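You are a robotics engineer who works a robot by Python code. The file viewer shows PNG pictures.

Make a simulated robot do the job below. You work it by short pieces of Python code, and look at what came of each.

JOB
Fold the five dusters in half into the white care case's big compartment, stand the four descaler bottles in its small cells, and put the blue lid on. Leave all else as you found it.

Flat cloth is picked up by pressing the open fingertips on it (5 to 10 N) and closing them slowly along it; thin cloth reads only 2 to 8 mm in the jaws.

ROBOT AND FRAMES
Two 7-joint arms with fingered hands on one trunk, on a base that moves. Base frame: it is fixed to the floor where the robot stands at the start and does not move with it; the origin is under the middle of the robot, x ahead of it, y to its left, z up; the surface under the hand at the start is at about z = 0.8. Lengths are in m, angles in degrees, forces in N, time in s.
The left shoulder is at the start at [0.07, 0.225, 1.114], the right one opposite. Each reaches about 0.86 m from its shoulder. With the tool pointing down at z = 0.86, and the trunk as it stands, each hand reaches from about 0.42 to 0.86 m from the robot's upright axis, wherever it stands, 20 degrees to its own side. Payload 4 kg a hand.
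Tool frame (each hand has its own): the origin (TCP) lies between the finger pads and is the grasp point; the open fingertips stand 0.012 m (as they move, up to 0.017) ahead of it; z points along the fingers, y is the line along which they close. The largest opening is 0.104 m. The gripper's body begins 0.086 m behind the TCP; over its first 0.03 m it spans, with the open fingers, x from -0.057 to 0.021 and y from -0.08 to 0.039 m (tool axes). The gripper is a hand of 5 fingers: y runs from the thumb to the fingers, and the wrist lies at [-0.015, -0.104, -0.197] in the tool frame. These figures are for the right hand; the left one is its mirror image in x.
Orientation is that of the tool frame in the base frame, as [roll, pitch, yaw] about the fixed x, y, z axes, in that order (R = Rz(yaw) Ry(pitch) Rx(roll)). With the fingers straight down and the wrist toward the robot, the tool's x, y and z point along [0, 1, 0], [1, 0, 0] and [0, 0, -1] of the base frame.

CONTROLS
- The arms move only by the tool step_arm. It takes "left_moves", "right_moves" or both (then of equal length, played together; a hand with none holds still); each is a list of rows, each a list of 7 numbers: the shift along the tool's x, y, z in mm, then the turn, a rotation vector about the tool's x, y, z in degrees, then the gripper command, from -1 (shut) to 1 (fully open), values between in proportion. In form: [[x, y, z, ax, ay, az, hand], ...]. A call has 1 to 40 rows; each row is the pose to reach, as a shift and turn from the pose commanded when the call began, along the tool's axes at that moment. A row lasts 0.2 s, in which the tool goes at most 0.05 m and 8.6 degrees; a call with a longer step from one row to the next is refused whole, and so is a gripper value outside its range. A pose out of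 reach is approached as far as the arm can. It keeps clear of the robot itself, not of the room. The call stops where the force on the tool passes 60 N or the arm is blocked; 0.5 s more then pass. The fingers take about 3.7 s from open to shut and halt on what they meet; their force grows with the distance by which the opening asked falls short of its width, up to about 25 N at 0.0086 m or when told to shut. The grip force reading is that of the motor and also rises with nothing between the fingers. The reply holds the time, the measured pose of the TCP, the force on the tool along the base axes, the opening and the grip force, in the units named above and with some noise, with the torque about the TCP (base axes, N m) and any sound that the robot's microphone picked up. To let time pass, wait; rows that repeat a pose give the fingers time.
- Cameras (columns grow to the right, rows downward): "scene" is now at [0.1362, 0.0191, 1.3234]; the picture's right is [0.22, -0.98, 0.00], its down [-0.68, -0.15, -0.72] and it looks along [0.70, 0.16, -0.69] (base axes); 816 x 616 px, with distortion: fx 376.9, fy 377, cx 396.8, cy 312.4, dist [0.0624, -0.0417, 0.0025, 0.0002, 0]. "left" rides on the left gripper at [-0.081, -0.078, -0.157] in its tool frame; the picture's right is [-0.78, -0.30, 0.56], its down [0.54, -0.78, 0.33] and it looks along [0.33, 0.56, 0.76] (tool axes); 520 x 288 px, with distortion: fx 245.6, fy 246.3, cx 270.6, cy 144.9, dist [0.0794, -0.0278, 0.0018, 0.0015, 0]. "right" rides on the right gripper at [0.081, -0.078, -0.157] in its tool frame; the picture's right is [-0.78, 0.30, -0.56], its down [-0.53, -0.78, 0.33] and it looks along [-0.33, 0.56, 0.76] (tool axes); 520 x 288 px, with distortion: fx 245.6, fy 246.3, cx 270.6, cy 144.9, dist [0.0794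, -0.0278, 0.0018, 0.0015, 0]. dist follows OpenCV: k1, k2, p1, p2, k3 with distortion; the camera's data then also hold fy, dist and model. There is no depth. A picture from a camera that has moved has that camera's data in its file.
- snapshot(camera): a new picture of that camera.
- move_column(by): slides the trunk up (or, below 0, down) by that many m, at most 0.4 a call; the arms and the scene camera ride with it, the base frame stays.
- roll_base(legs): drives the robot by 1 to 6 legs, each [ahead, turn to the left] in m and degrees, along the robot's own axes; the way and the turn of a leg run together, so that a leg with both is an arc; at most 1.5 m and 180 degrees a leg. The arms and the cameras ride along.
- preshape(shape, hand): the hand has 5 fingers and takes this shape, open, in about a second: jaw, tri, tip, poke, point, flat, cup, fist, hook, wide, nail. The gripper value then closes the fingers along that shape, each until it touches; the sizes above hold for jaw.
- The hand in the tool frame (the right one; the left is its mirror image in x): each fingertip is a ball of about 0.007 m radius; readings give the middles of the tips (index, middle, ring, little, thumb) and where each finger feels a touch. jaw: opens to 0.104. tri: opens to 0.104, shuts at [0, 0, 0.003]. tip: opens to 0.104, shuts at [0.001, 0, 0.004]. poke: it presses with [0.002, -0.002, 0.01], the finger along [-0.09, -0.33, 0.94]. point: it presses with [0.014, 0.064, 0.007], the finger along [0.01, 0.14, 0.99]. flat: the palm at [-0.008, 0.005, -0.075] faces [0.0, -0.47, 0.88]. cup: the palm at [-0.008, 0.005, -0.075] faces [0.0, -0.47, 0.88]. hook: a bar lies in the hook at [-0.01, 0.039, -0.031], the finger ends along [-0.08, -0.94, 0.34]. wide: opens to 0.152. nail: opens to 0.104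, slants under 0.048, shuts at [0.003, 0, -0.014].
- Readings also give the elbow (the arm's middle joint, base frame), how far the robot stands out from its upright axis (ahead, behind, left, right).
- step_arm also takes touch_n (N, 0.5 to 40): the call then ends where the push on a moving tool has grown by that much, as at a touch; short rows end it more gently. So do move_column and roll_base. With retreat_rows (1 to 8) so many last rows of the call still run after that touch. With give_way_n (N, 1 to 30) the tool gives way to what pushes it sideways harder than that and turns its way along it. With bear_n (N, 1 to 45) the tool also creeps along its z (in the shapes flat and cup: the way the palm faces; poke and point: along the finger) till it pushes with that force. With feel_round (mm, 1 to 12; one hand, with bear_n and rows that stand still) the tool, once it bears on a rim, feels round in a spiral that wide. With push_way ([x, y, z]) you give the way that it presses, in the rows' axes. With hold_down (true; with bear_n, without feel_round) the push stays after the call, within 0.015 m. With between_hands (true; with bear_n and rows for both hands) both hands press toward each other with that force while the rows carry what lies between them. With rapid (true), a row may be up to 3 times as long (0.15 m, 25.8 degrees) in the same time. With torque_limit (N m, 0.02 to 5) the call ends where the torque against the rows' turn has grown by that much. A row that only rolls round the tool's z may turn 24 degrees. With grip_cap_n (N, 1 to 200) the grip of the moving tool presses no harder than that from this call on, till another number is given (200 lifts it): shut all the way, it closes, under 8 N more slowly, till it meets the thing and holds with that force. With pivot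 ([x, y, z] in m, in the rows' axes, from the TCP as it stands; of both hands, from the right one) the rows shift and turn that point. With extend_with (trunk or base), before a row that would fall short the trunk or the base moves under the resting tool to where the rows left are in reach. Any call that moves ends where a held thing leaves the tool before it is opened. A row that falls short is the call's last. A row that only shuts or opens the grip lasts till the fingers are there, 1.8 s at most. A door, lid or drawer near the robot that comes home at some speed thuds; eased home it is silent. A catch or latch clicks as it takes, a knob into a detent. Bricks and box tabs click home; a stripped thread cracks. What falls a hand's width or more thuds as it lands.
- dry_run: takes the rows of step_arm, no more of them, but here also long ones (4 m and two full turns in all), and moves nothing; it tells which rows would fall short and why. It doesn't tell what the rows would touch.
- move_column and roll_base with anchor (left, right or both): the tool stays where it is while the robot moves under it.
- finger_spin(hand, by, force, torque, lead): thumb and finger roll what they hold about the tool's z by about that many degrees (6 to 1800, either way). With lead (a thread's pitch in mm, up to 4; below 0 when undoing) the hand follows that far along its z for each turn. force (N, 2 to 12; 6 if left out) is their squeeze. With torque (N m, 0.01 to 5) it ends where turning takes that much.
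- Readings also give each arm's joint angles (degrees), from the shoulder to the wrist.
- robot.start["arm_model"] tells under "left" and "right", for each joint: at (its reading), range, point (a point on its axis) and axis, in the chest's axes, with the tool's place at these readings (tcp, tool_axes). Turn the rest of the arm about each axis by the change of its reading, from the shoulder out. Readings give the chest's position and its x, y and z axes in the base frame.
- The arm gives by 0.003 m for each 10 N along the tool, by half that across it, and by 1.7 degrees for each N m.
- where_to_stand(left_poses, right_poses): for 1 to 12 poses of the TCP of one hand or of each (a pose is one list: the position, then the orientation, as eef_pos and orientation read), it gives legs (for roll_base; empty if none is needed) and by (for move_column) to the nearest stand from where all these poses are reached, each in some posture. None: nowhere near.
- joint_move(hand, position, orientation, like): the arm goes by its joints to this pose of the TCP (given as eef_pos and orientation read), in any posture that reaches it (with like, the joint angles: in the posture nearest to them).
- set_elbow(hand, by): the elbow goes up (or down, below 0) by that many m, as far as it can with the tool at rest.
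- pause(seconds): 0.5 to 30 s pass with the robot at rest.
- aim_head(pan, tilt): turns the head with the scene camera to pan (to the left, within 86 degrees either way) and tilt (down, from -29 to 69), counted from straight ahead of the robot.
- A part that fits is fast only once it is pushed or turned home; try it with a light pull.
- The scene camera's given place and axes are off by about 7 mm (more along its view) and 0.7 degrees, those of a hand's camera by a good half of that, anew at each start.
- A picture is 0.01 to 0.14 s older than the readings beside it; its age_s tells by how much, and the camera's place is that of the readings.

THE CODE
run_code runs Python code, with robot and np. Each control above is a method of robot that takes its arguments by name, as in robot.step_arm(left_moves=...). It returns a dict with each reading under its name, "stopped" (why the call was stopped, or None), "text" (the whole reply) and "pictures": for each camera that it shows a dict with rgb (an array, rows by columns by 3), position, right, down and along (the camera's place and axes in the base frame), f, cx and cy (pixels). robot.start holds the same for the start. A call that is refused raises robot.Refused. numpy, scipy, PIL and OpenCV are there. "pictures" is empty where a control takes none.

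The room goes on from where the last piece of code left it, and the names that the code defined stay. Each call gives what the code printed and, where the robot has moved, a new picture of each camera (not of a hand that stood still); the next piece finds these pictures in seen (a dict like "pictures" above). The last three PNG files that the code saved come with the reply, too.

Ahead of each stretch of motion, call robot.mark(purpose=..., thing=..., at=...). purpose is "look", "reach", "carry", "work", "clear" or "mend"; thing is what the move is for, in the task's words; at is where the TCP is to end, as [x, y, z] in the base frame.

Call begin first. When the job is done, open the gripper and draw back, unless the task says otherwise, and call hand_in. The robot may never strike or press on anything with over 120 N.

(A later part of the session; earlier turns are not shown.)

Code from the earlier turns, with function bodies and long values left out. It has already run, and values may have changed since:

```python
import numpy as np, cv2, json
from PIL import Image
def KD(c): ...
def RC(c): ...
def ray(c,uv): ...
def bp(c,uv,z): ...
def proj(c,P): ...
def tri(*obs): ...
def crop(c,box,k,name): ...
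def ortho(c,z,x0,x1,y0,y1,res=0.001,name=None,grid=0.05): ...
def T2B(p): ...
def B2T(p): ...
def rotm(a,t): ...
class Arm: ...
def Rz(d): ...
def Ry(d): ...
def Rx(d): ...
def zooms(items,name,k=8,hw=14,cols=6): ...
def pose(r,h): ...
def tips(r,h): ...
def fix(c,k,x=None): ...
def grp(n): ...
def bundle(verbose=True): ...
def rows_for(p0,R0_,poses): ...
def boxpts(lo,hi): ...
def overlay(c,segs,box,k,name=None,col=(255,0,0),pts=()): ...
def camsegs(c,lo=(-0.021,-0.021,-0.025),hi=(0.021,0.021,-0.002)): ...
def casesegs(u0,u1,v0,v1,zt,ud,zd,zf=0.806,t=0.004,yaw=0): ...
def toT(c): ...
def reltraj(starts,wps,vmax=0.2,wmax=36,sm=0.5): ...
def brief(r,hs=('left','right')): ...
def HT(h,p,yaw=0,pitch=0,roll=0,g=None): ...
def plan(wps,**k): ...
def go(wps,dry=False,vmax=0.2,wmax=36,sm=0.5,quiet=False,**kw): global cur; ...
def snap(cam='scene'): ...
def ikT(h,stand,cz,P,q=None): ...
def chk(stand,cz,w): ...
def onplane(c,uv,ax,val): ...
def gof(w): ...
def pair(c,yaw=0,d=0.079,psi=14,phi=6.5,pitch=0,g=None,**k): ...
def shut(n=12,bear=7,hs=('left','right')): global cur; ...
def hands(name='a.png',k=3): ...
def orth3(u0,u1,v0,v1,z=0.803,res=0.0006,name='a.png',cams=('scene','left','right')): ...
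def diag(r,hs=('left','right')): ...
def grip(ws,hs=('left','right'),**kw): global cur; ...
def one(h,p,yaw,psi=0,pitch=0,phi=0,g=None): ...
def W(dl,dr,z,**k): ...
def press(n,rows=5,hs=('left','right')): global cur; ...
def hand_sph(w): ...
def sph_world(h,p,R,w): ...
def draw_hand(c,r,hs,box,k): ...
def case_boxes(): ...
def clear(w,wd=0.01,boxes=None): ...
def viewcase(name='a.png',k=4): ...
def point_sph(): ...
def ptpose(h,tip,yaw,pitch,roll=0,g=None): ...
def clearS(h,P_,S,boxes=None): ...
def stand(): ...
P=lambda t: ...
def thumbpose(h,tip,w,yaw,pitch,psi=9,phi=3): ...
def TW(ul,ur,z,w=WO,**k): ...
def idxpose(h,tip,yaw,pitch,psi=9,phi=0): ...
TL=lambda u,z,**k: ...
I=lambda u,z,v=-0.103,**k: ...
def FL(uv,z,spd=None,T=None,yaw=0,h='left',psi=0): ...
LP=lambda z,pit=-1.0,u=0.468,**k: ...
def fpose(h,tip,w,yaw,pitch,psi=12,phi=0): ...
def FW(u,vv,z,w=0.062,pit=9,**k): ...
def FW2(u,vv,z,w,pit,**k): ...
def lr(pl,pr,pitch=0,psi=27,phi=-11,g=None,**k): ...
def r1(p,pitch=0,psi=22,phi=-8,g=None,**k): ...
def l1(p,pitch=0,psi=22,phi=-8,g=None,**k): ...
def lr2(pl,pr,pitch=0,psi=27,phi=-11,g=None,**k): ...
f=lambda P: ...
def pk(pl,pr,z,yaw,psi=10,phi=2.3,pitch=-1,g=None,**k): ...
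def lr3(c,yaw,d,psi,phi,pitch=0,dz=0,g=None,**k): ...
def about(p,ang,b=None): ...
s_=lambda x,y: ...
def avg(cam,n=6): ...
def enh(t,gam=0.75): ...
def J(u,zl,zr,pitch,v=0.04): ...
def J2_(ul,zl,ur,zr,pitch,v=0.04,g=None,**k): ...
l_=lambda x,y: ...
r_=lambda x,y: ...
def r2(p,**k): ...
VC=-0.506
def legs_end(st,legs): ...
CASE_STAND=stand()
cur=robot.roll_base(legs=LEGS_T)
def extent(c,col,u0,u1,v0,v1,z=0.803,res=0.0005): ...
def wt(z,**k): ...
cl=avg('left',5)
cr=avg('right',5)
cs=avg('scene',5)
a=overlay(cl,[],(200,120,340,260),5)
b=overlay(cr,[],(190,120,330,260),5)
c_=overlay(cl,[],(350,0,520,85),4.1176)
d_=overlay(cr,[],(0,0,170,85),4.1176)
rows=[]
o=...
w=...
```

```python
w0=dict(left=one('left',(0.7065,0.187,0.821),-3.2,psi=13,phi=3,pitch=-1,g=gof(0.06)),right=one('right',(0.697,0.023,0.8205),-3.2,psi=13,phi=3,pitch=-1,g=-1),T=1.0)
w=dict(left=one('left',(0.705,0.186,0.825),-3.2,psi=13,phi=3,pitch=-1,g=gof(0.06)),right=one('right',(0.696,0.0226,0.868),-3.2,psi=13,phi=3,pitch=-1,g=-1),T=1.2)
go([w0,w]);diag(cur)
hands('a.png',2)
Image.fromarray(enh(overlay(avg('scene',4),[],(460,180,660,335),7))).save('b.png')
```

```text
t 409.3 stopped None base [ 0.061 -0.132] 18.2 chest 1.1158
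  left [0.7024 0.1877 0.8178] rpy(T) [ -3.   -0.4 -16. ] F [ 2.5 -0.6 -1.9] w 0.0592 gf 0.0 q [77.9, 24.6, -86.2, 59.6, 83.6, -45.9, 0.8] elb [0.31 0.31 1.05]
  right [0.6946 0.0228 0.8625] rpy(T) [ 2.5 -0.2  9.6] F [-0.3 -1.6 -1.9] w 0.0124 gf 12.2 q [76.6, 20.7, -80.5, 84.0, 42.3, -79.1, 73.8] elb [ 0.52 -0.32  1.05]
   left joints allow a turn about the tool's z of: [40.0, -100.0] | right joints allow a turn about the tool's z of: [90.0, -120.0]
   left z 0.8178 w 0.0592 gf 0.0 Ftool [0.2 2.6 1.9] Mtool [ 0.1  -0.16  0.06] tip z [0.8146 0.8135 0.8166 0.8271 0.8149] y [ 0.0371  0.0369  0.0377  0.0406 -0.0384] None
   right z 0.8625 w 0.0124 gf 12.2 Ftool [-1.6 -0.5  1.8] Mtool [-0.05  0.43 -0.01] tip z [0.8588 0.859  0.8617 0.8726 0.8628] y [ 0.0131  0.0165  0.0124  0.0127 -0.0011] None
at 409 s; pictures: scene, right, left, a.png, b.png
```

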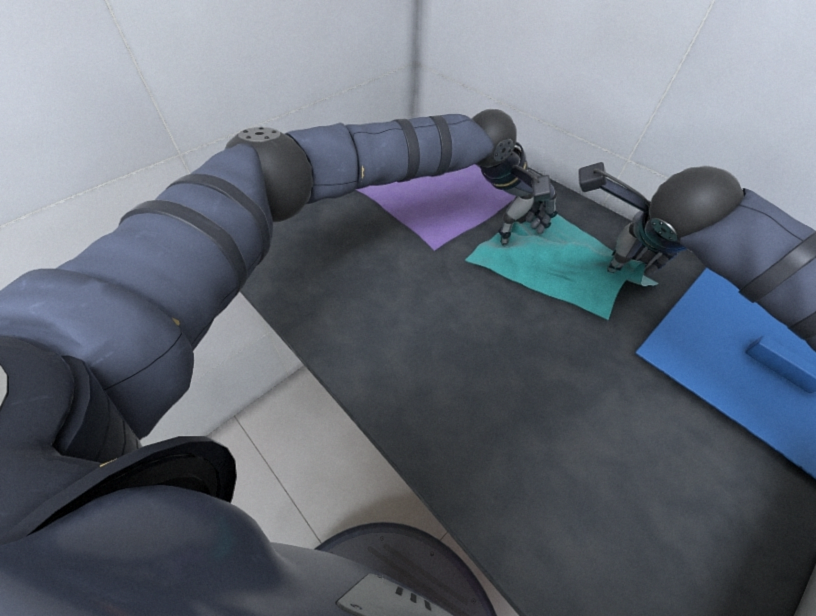

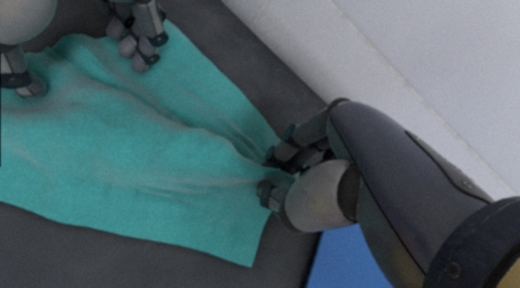

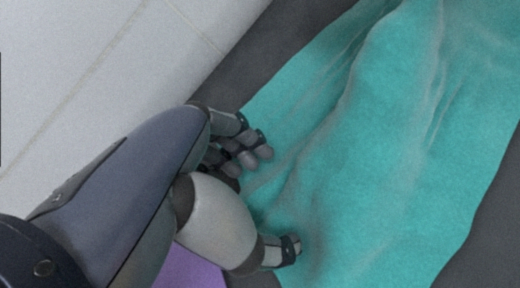

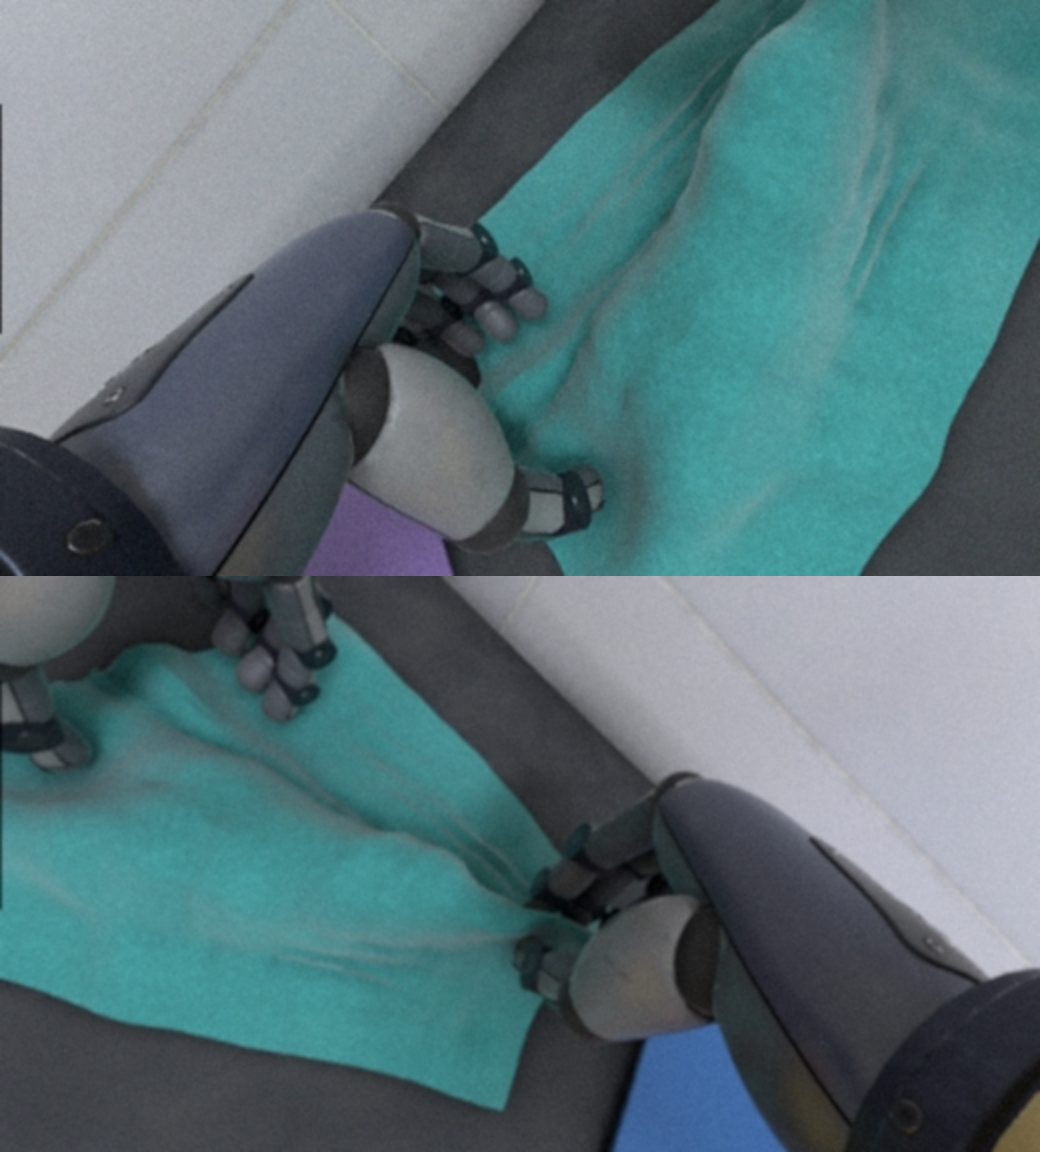

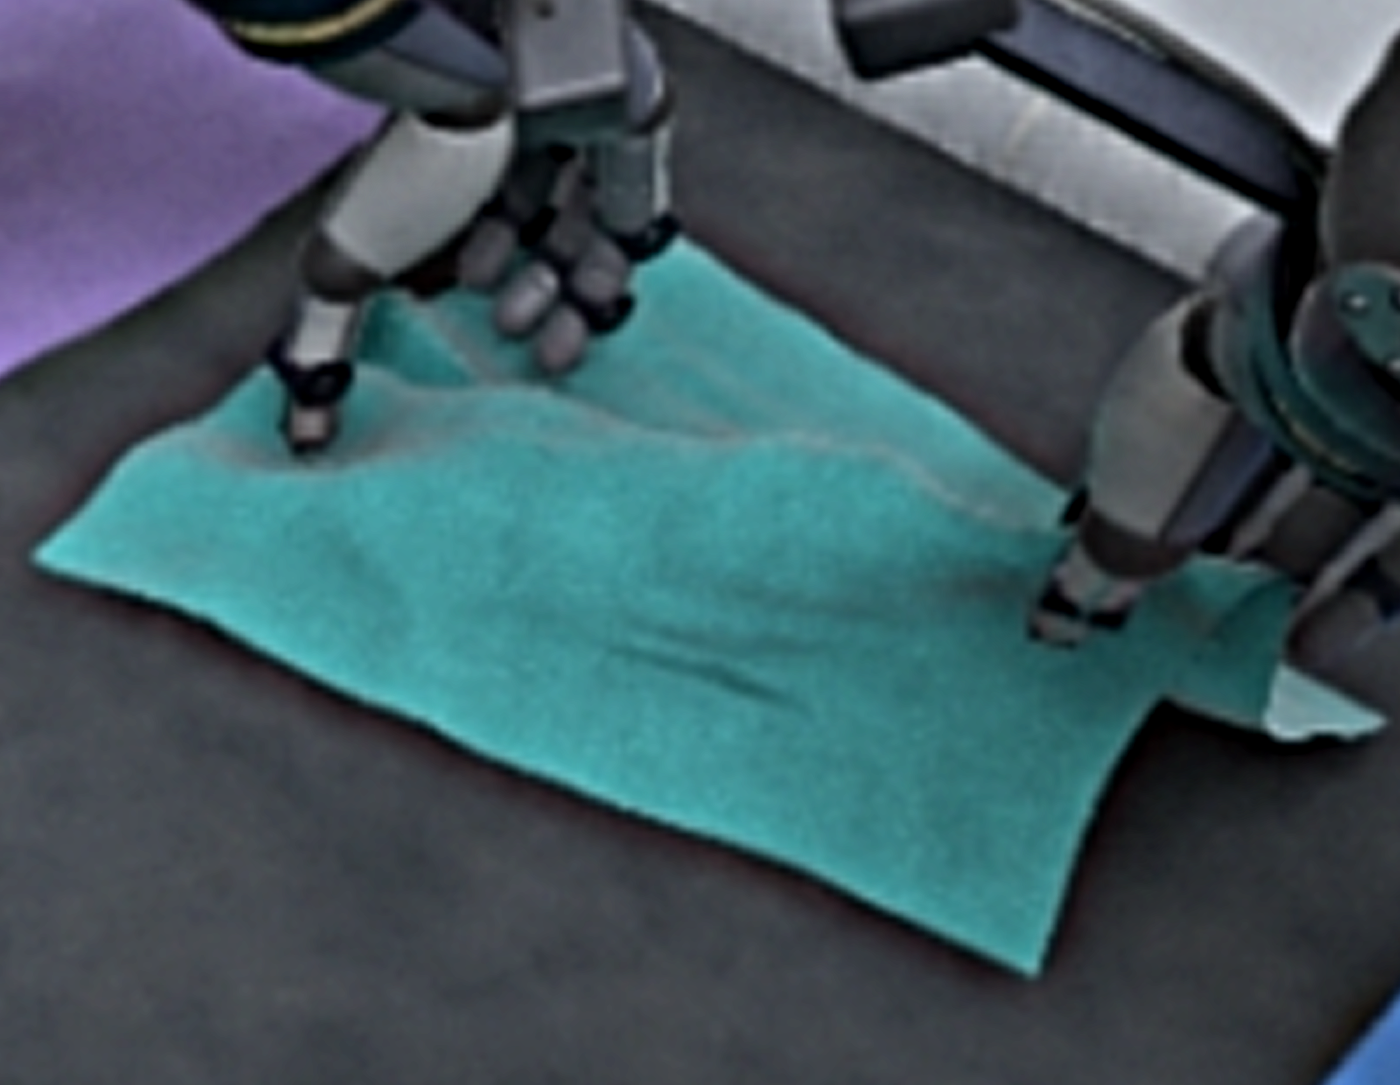

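```python
cl=avg('left',5);cr=avg('right',5);cs=avg('scene',5)
o=[]
for c in(cs,cl,cr):
    ortho(c,0.803,0.57,0.85,-0.04,0.28,0.0006,'a.png');o.append(np.array(Image.open('a.png')))
Image.fromarray(np.hstack(o)).save('a.png')
rows=[]
for z in (0.81,0.82,0.83):
    o=[]
    for c in(cs,cl,cr):
        ortho(c,z,0.65,0.76,0.11,0.25,0.00028,'b.png',grid=0.01);o.append(enh(np.array(Image.open('b.png'))))
    rows.append(np.hstack(o))
Image.fromarray(np.vstack(rows)).save('b.png')
for h in('left','right'): print(np.round(B2T(tips(cur,h)),4))
```

```text
[[0.7363 0.1709 0.8146]
 [0.7408 0.1873 0.8135]
 [0.7464 0.2041 0.8166]
 [0.7533 0.2182 0.8271]
 [0.6655 0.198  0.8149]]
[[ 0.7064  0.0315  0.8588]
 [ 0.7127  0.0146  0.859 ]
 [ 0.7114 -0.0021  0.8617]
 [ 0.7141 -0.0169  0.8726]
 [ 0.6931  0.0251  0.8628]]
at 409 s; pictures: a.png, b.png
```

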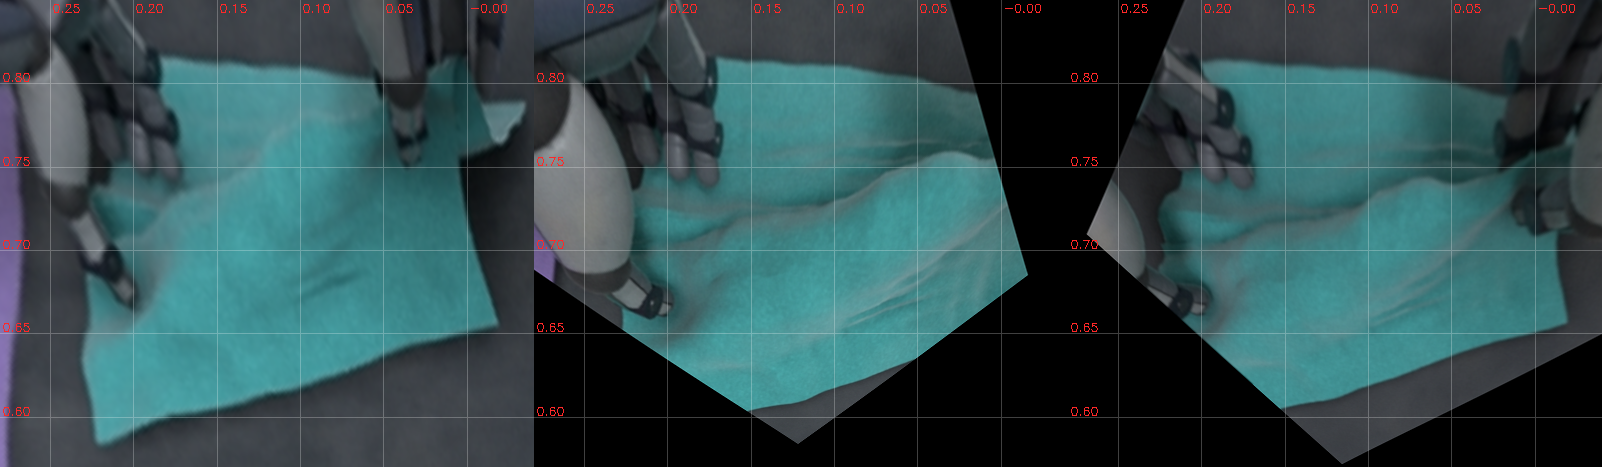

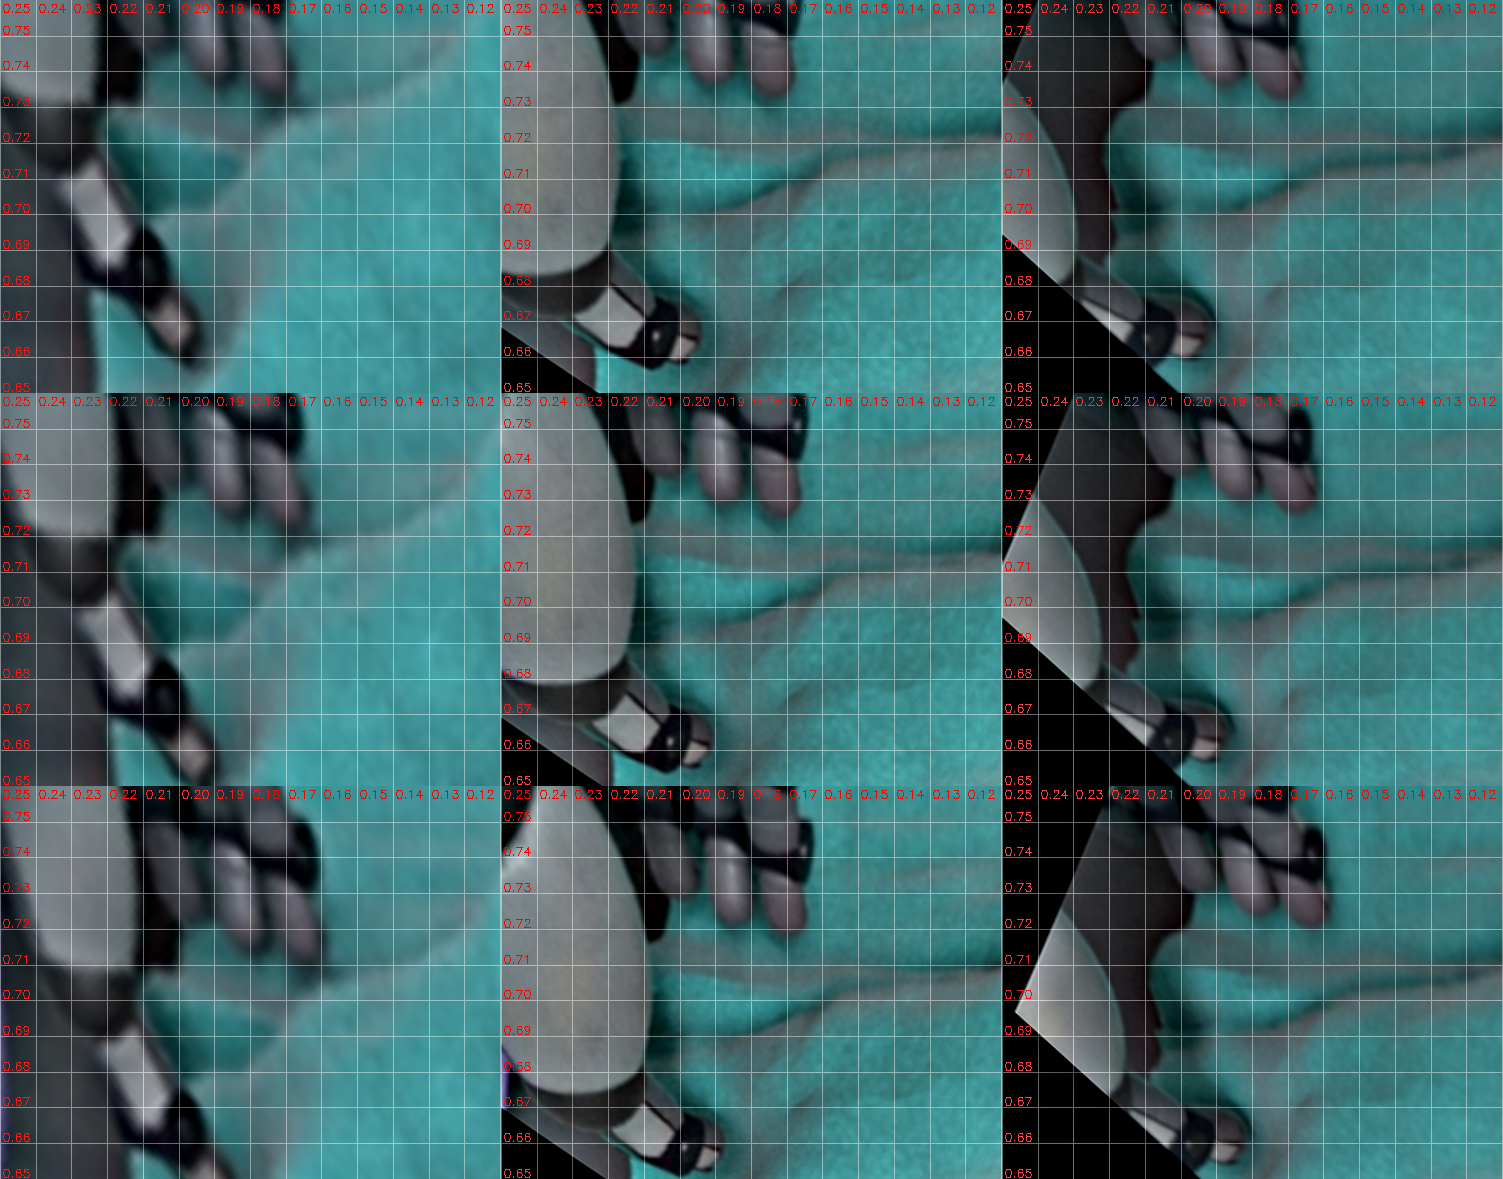

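```python
pr=pose(cur,'right')
wa=dict(left=one('left',(0.701,0.178,0.822),-3.2,psi=13,phi=4,pitch=-1,g=gof(0.062)),T=0.5)
wb=dict(left=one('left',(0.700,0.169,0.8125),-3.2,psi=13,phi=5,pitch=-1,g=gof(0.062)),T=0.7)
print(clear(dict(left=wb['left'],right=pr),0.03)['hands'])
for psi,phi in ((18,4),(20,3),(20,4),(22,3)):
    print(psi,phi,clear(lr3((0.38,VC,0.86),0,0.0735,psi,phi,pitch=-5),0.012))
go([wa,wb],dry=True);
```

```text
24
18 4 {'near': 18, 'far': 111, 'R': 22, 'L': 22, 'div': 52, 'floor': 43, 'hands': 19}
20 3 {'near': 18, 'far': 110, 'R': 24, 'L': 24, 'div': 51, 'floor': 43, 'hands': 21}
20 4 {'near': 18, 'far': 110, 'R': 23, 'L': 23, 'div': 51, 'floor': 43, 'hands': 27}
22 3 {'near': 18, 'far': 109, 'R': 25, 'L': 25, 'div': 50, 'floor': 43, 'hands': 29}
9 rows; every row is in reach
left fingertips at the last pose, as now bent (base frame): [[0.637, 0.394, 0.81], [0.636, 0.411, 0.808], [0.636, 0.429, 0.811], [0.637, 0.445, 0.822], [0.562, 0.395, 0.809]]
at 409 s; pictures: scene
```

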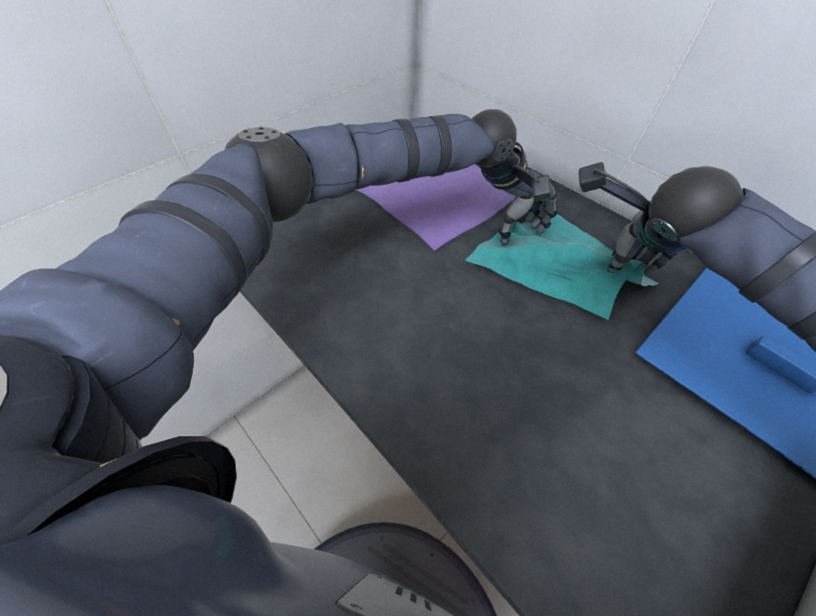

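```python
go([wa,wb]);diag(cur,('left',))
Image.fromarray(enh(overlay(avg('scene',3),[],(460,180,660,335),5))).save('c.png')
grip([0.05,0.04,0.03,0.02,0.01,0,0],hs=('left',),grip_cap_n=12)
hands('a.png',2)
Image.fromarray(enh(overlay(avg('scene',4),[],(460,180,660,335),6))).save('b.png')
```

```text
t 411.5 stopped None base [ 0.061 -0.132] 18.2 chest 1.1158
  left [0.7    0.1694 0.8123] rpy(T) [ -4.7  -0.6 -16. ] F [2.8 1.4 1.2] w 0.0604 gf 0.1 q [76.9, 24.0, -85.8, 60.9, 83.0, -45.4, 3.0] elb [0.31 0.31 1.05]
   left joints allow a turn about the tool's z of: [40.0, -100.0]
   left z 0.8123 w 0.0604 gf 0.1 Ftool [ 2.   2.3 -1.3] Mtool [ 0.18 -0.08  0.12] tip z [0.8094 0.8081 0.8108 0.8205 0.8085] y [ 0.0371  0.0378  0.0399  0.0406 -0.0391] None
413.9 None
   left z 0.8123 w 0.014 gf 12.0 Ftool [ 0.8  1.8 -0.3] Mtool [ 0.21 -0.08  0.09] tip z [0.8095 0.8089 0.8088 0.8202 0.8119] y [ 0.0107  0.0129  0.0111  0.0126 -0.0039] None
at 414 s; pictures: scene, left, c.png, a.png, b.png
```

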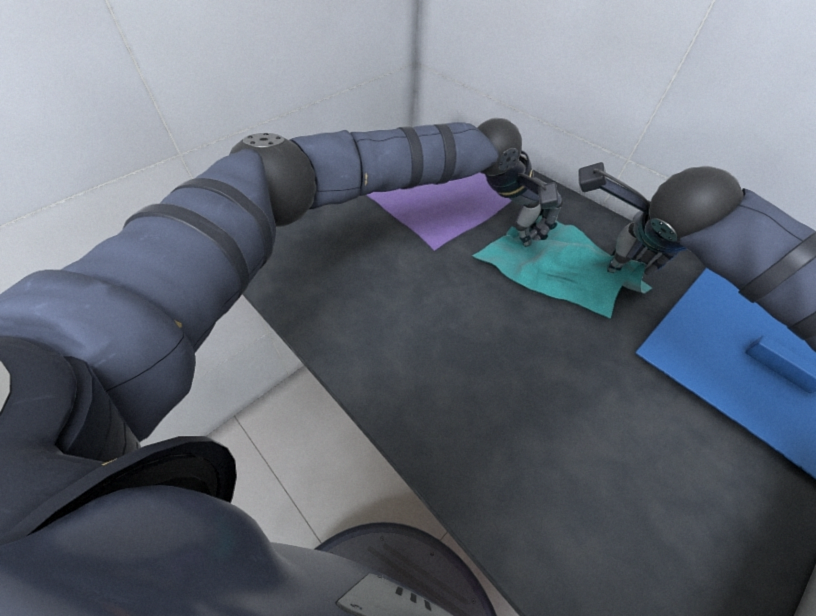

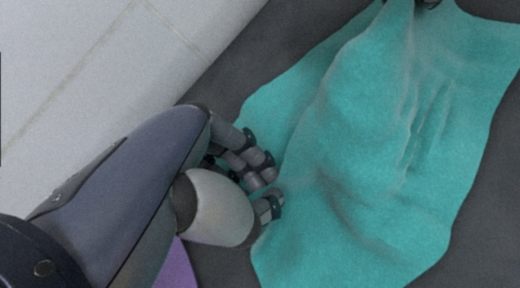

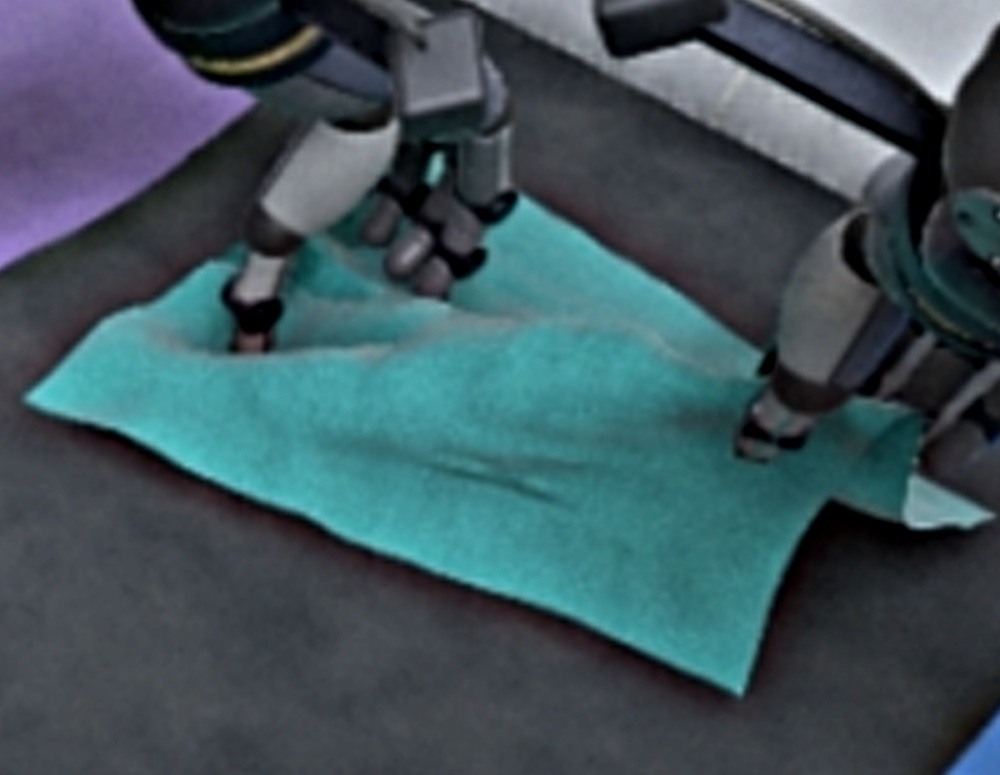

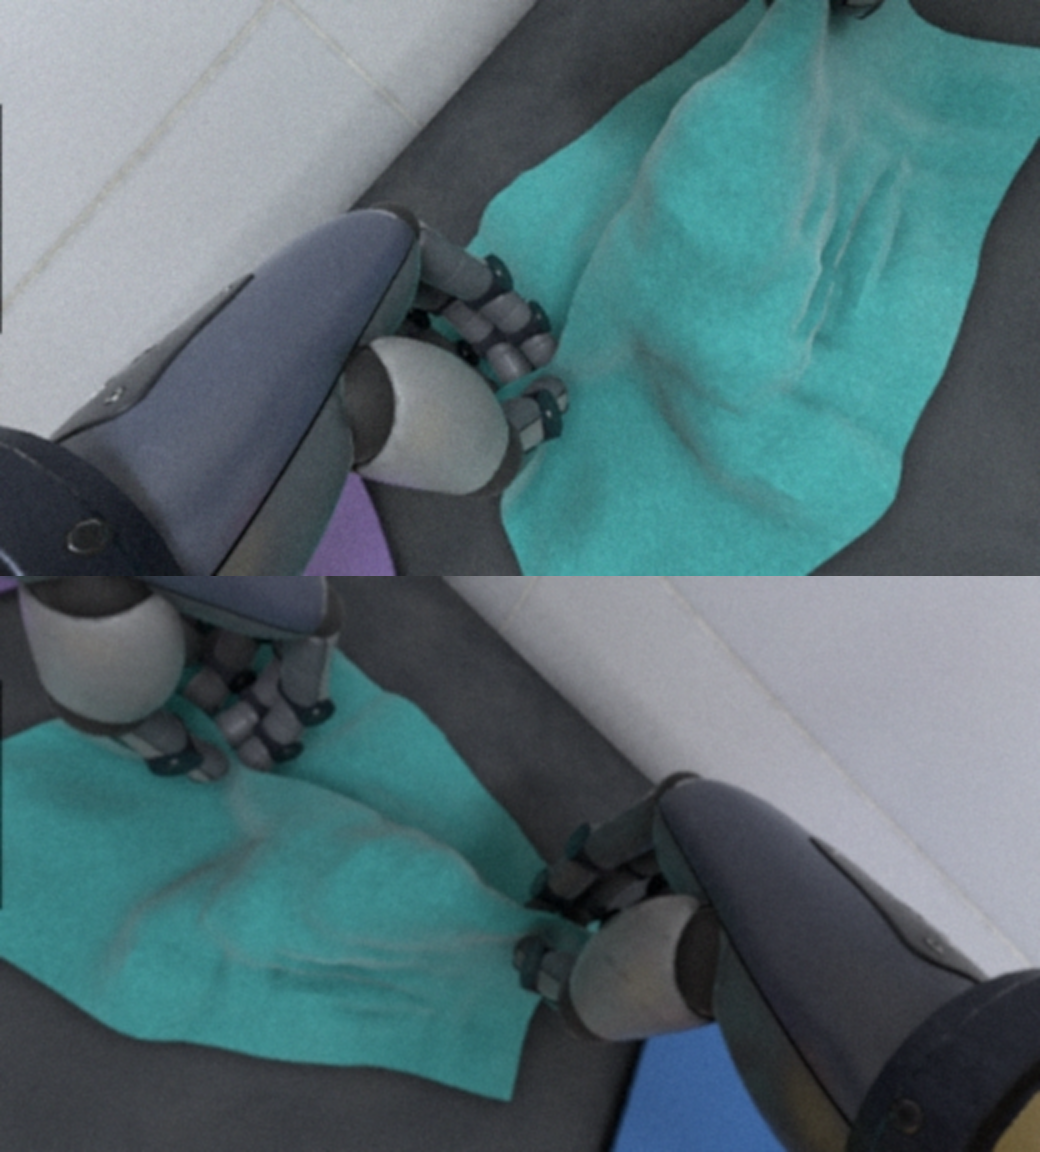

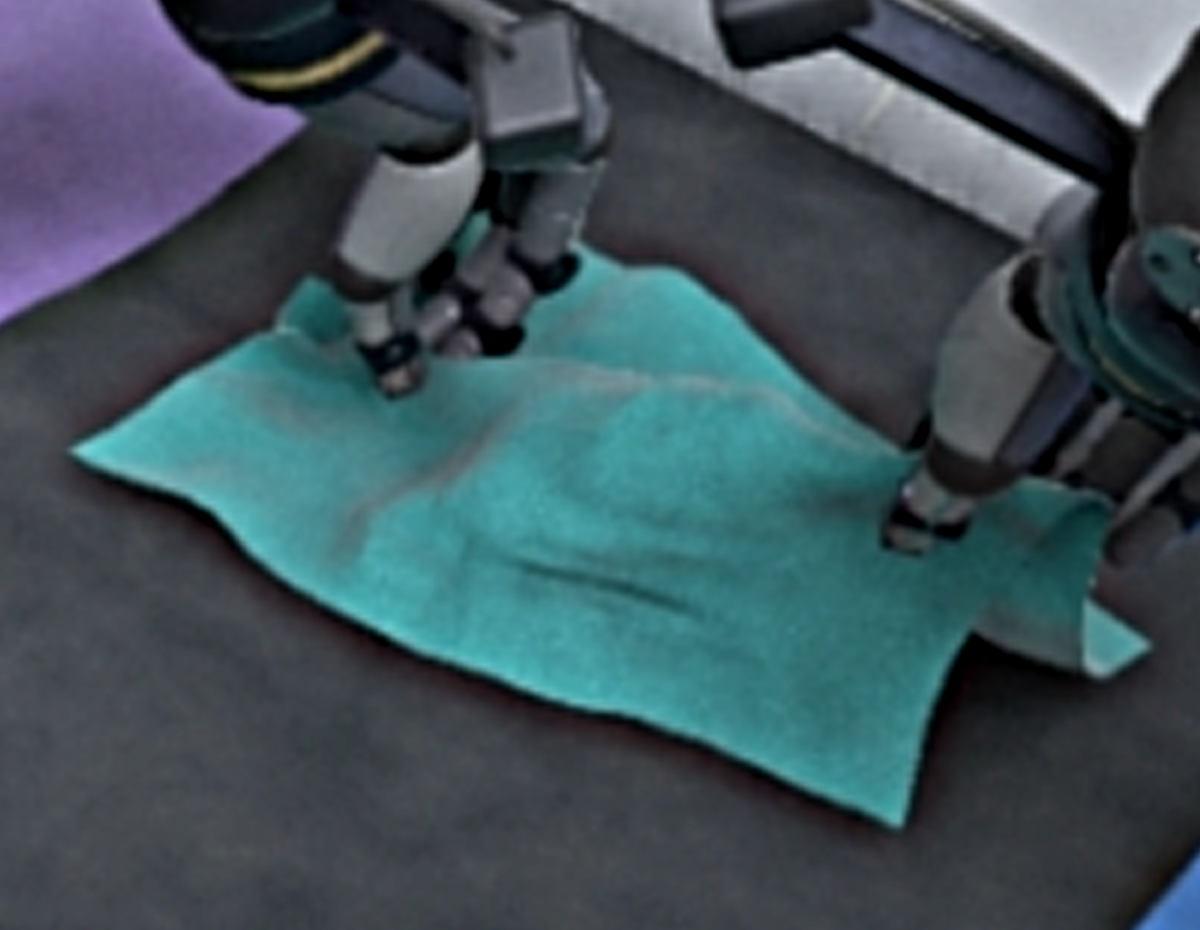

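```python
def relcase(p):
    """point as it should stand at CASE_STAND -> where it is from the present stand, and the yaw offset"""
    s=stand();a=s[2]-CASE_STAND[2]
    return np.array([s[0],s[1],0])+Rz(a)@(np.array(p,float)-[CASE_STAND[0],CASE_STAND[1],0]),a
pc,a=relcase((0.44,VC,1.06));print(pc,a)
robot.mark(purpose='carry',thing='teal duster',at=list(T2B([0.44,VC,1.06])))
w1=lr3((0.698,0.097,0.875),-2.5,0.0755,17,(4,3),pitch=-1,dz=-0.005,v=0.06)
w2=lr3((0.695,0.095,0.96),0,0.0765,20,3,pitch=-1,v=0.12)
w3=lr3(pc,a,0.0765,20,3,pitch=0)
tr=go([w1,w2,w3],dry=True)
print([clear({h:tr[h][i][:2] for h in tr},0.012)['hands'] for i in range(len(tr['left']))])
print([round(float(np.linalg.norm(tr['left'][i][0]-tr['right'][i][0])),3) for i in range(len(tr['left']))])
```

```text
[0.6428 0.0188 1.06  ] 36.900000000000006
17 rows; every row is in reach
left fingertips at the last pose, as now bent (base frame): [[0.545, 0.281, 1.057], [0.537, 0.295, 1.057], [0.525, 0.308, 1.057], [0.517, 0.322, 1.07], [0.53, 0.276, 1.06]]
right fingertips at the last pose, as now bent (base frame): [[0.659, 0.21, 1.056], [0.676, 0.208, 1.056], [0.691, 0.2, 1.059], [0.706, 0.198, 1.07], [0.659, 0.194, 1.06]]
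[22, 19, 16, 14, 15, 15, 17, 20, 23, 24, 23, 20, 19, 20, 23, 26, 27]
[0.154, 0.153, 0.152, 0.151, 0.151, 0.151, 0.151, 0.152, 0.152, 0.152, 0.149, 0.146, 0.145, 0.146, 0.149, 0.152, 0.153]
at 414 s; pictures: scene
```

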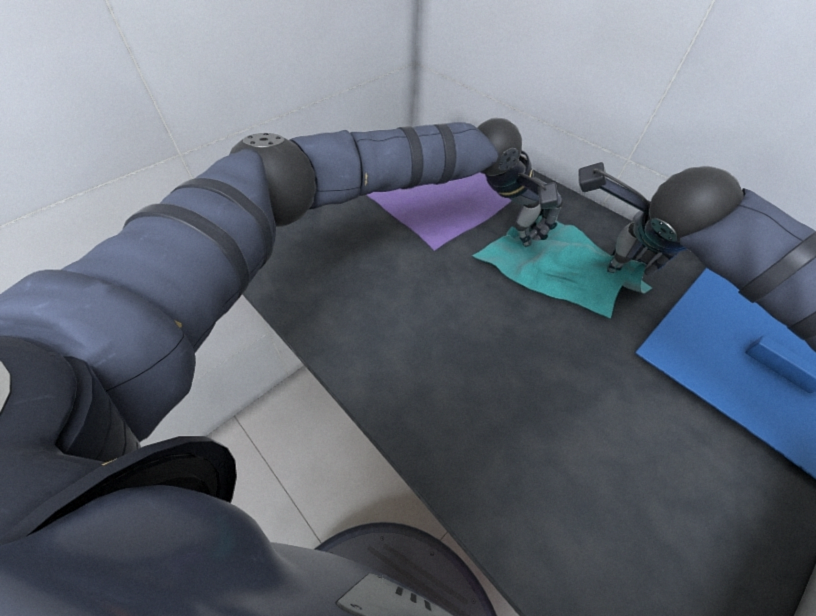

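```python
go([w1,w2]);diag(cur)
hands('a.png',2)
cs=avg('scene',4)
Image.fromarray(enh(overlay(cs,[],(480,100,720,335),5))).save('b.png')
```

```text
t 416.7 stopped None base [ 0.061 -0.132] 18.2 chest 1.1168
  left [0.6952 0.1716 0.9599] rpy(T) [ -2.7  -0.9 -19.9] F [-1.  -0.2 -1.7] w 0.008 gf 12.0 q [89.7, 26.3, -82.0, 65.7, 88.3, -59.0, 1.5] elb [0.31 0.32 1.12]
  right [0.6946 0.018  0.9602] rpy(T) [ 2.9 -1.  19.7] F [ 0.4 -0.4 -1.7] w 0.0124 gf 12.1 q [84.5, 24.1, -75.4, 87.0, 52.8, -80.2, 60.5] elb [ 0.53 -0.34  1.09]
   left joints allow a turn about the tool's z of: [40.0, -110.0] | right joints allow a turn about the tool's z of: [100.0, -110.0]
   left z 0.9599 w 0.008 gf 12.0 Ftool [-0.4 -0.9  1.7] Mtool [-0.33 -0.08  0.06] tip z [0.9562 0.9562 0.9581 0.9703 0.9592] y [ 0.0097  0.0098  0.0059  0.0082 -0.0053] None
   right z 0.9602 w 0.0124 gf 12.1 Ftool [-0.6  0.2  1.7] Mtool [-0.16  0.36 -0.1 ] tip z [0.9568 0.9568 0.9594 0.9702 0.9605] y [ 0.0131  0.0165  0.0124  0.0127 -0.0011] None
at 418 s; pictures: scene, right, left, a.png, b.png
```

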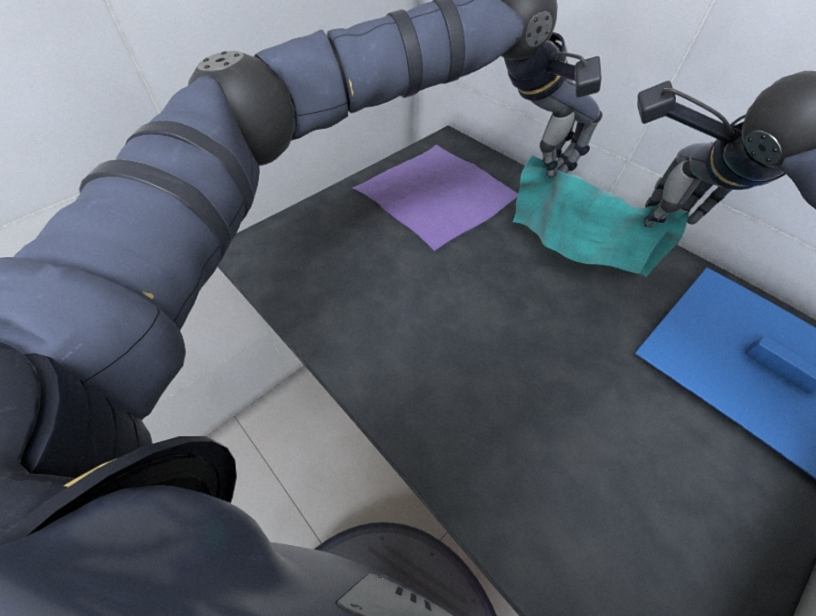

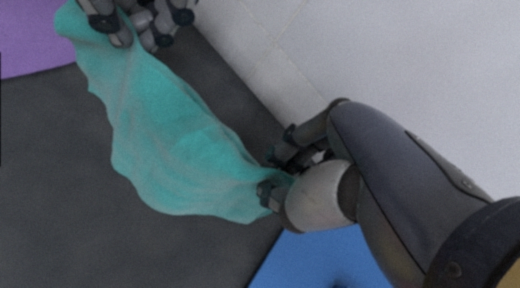

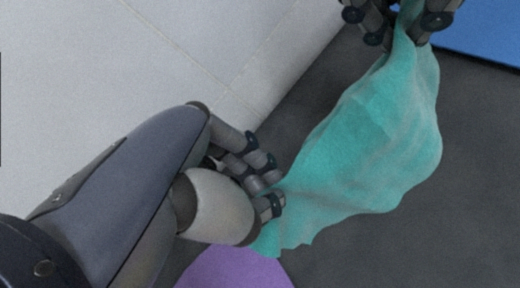

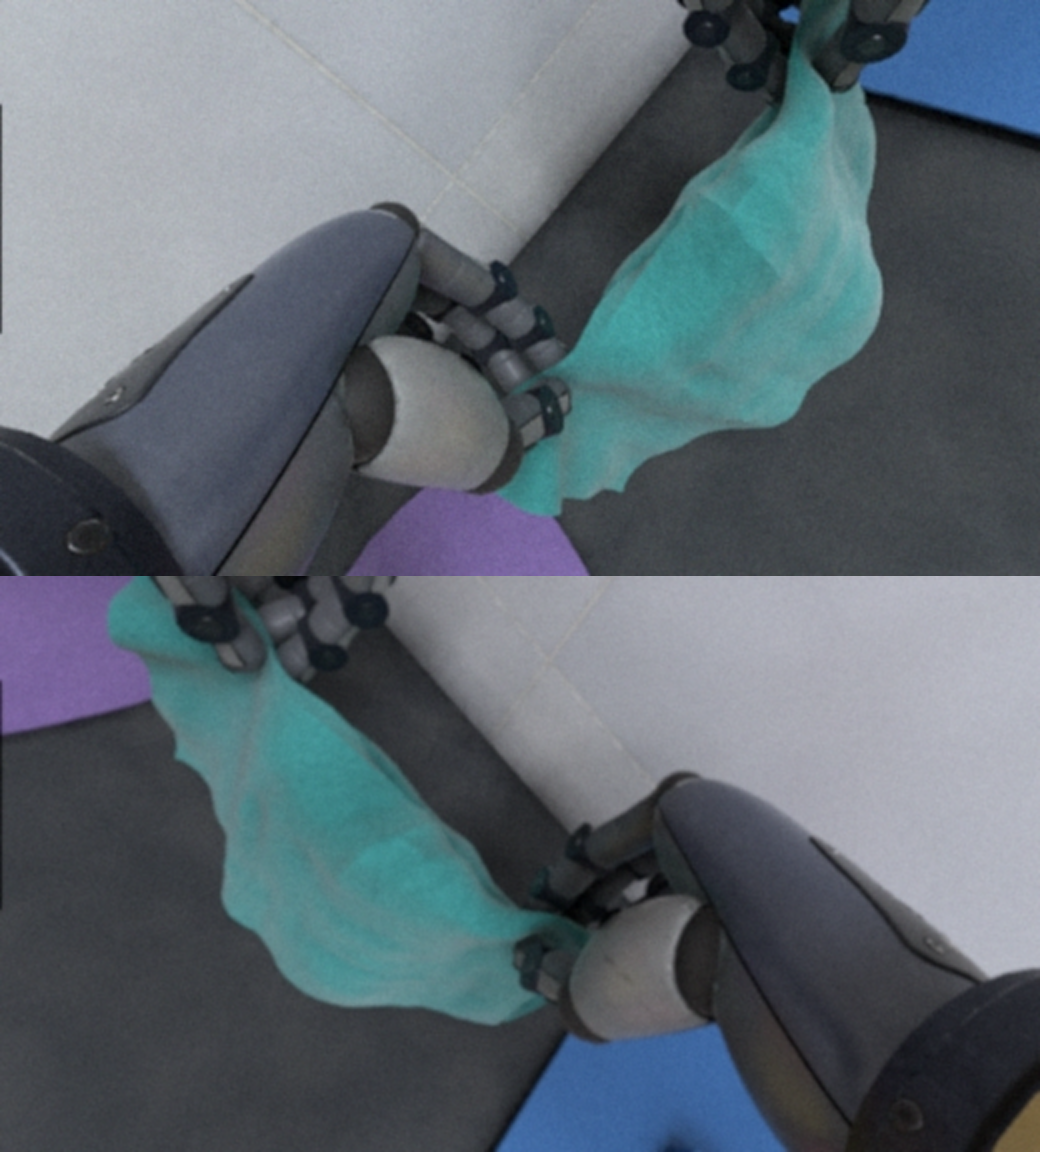

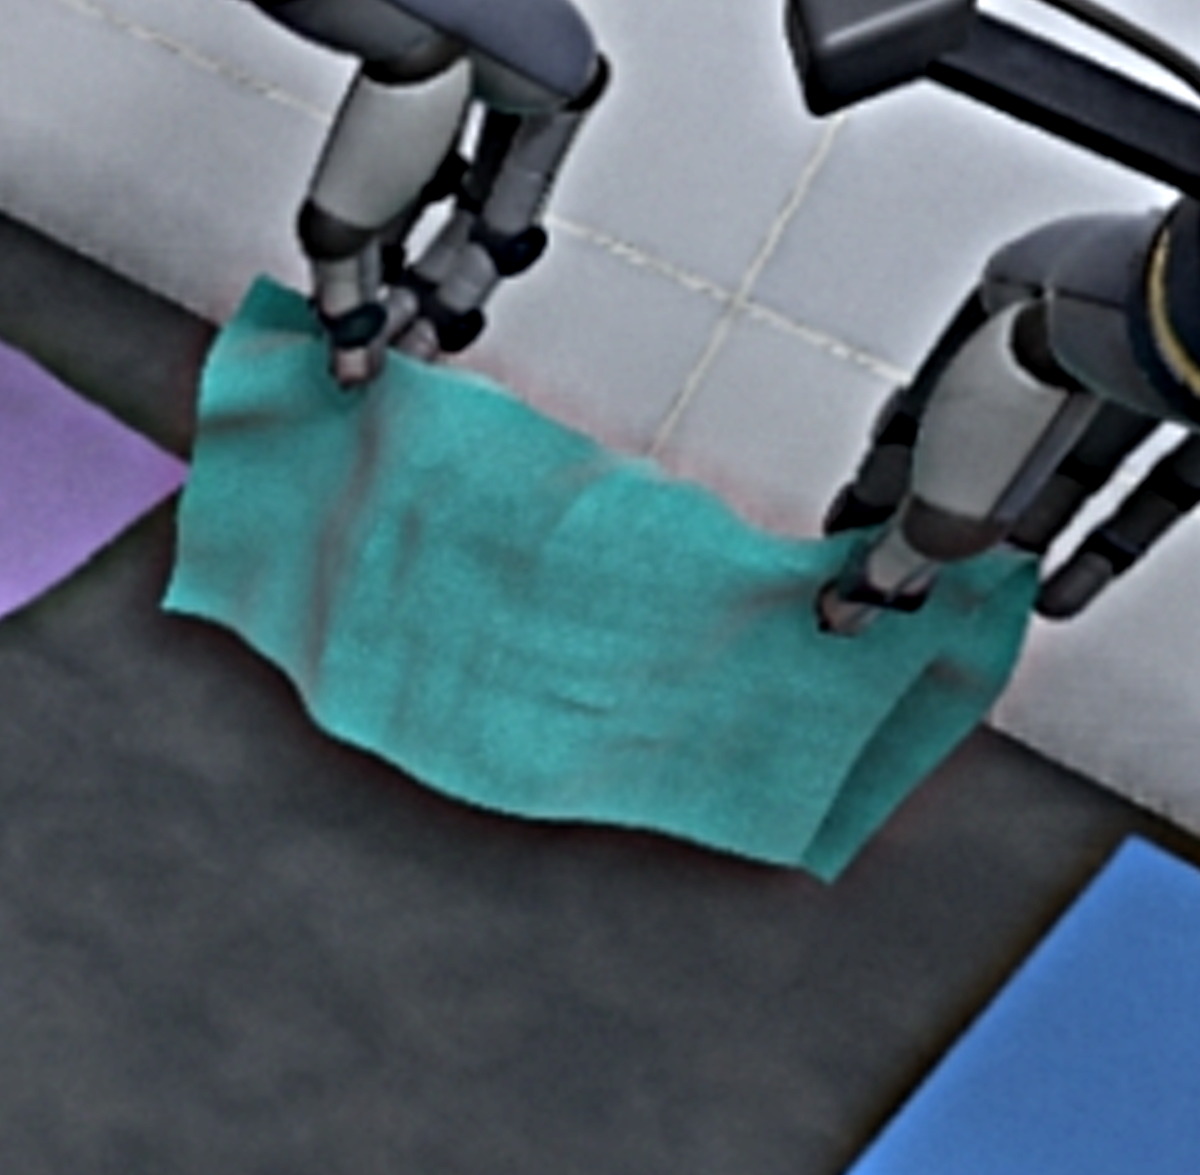

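```python
cl=avg('left',3);cr=avg('right',3)
print('NL',tri((cs,(512.6,221.4)),(cl,(311,245)),(cr,(88,91))))
for nm,uv in (('NR',(640.6,273)),('FR',(645.8,276.6)),('mid',(575,261)),('topL',(532,155)),('topR',(687.5,213))):
    print(nm,[np.round(onplane(cs,[uv],0,u)[0],3).tolist() for u in (0.68,0.695,0.71)])
S_h1=cs;P_h1={h:pose(cur,h) for h in('left','right')}
wm=lr3((np.array([0.695,0.095,0.96])+pc)/2+[0.005,0,0.01],a/2,0.0765,20,3,pitch=-0.5)
go([wm,w3])
cs=avg('scene',4)
Image.fromarray(enh(overlay(cs,[],(560,60,816,335),4))).save('b.png')
```

```text
NL (array([0.6873, 0.2064, 0.8423]), [0.0008, 0.0014, 0.0018])
NR [[0.68, -0.012, 0.891], [0.695, -0.011, 0.879], [0.71, -0.01, 0.867]]
FR [[0.68, -0.02, 0.89], [0.695, -0.02, 0.878], [0.71, -0.019, 0.866]]
mid [[0.68, 0.075, 0.848], [0.695, 0.079, 0.834], [0.71, 0.083, 0.821]]
topL [[0.68, 0.208, 0.975], [0.695, 0.215, 0.966], [0.71, 0.223, 0.956]]
topR [[0.68, -0.011, 0.999], [0.695, -0.01, 0.99], [0.71, -0.009, 0.981]]
t 419.8 stopped None base [ 0.061 -0.132] 18.2 chest 1.1152
  left [0.5952 0.0805 1.0596] rpy(T) [-3.  -0.4 16.5] F [ 0.7  0.4 -2. ] w 0.008 gf 12.5 q [107.6, 25.9, -87.7, 97.7, 72.6, -82.8, 72.4] elb [0.3  0.31 1.21]
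  right [ 0.689  -0.0421  1.0601] rpy(T) [ 2.9 -0.2 57.1] F [ 0.4 -0.3 -1. ] w 0.0124 gf 12.1 q [90.2, 33.7, -64.7, 82.6, 83.2, -78.1, 10.0] elb [ 0.52 -0.39  1.12]
   left joints allow a turn about the tool's z of: [140.0, -110.0] | right joints allow a turn about the tool's z of: [140.0, -80.0]
at 420 s; pictures: scene, right, left, b.png
```

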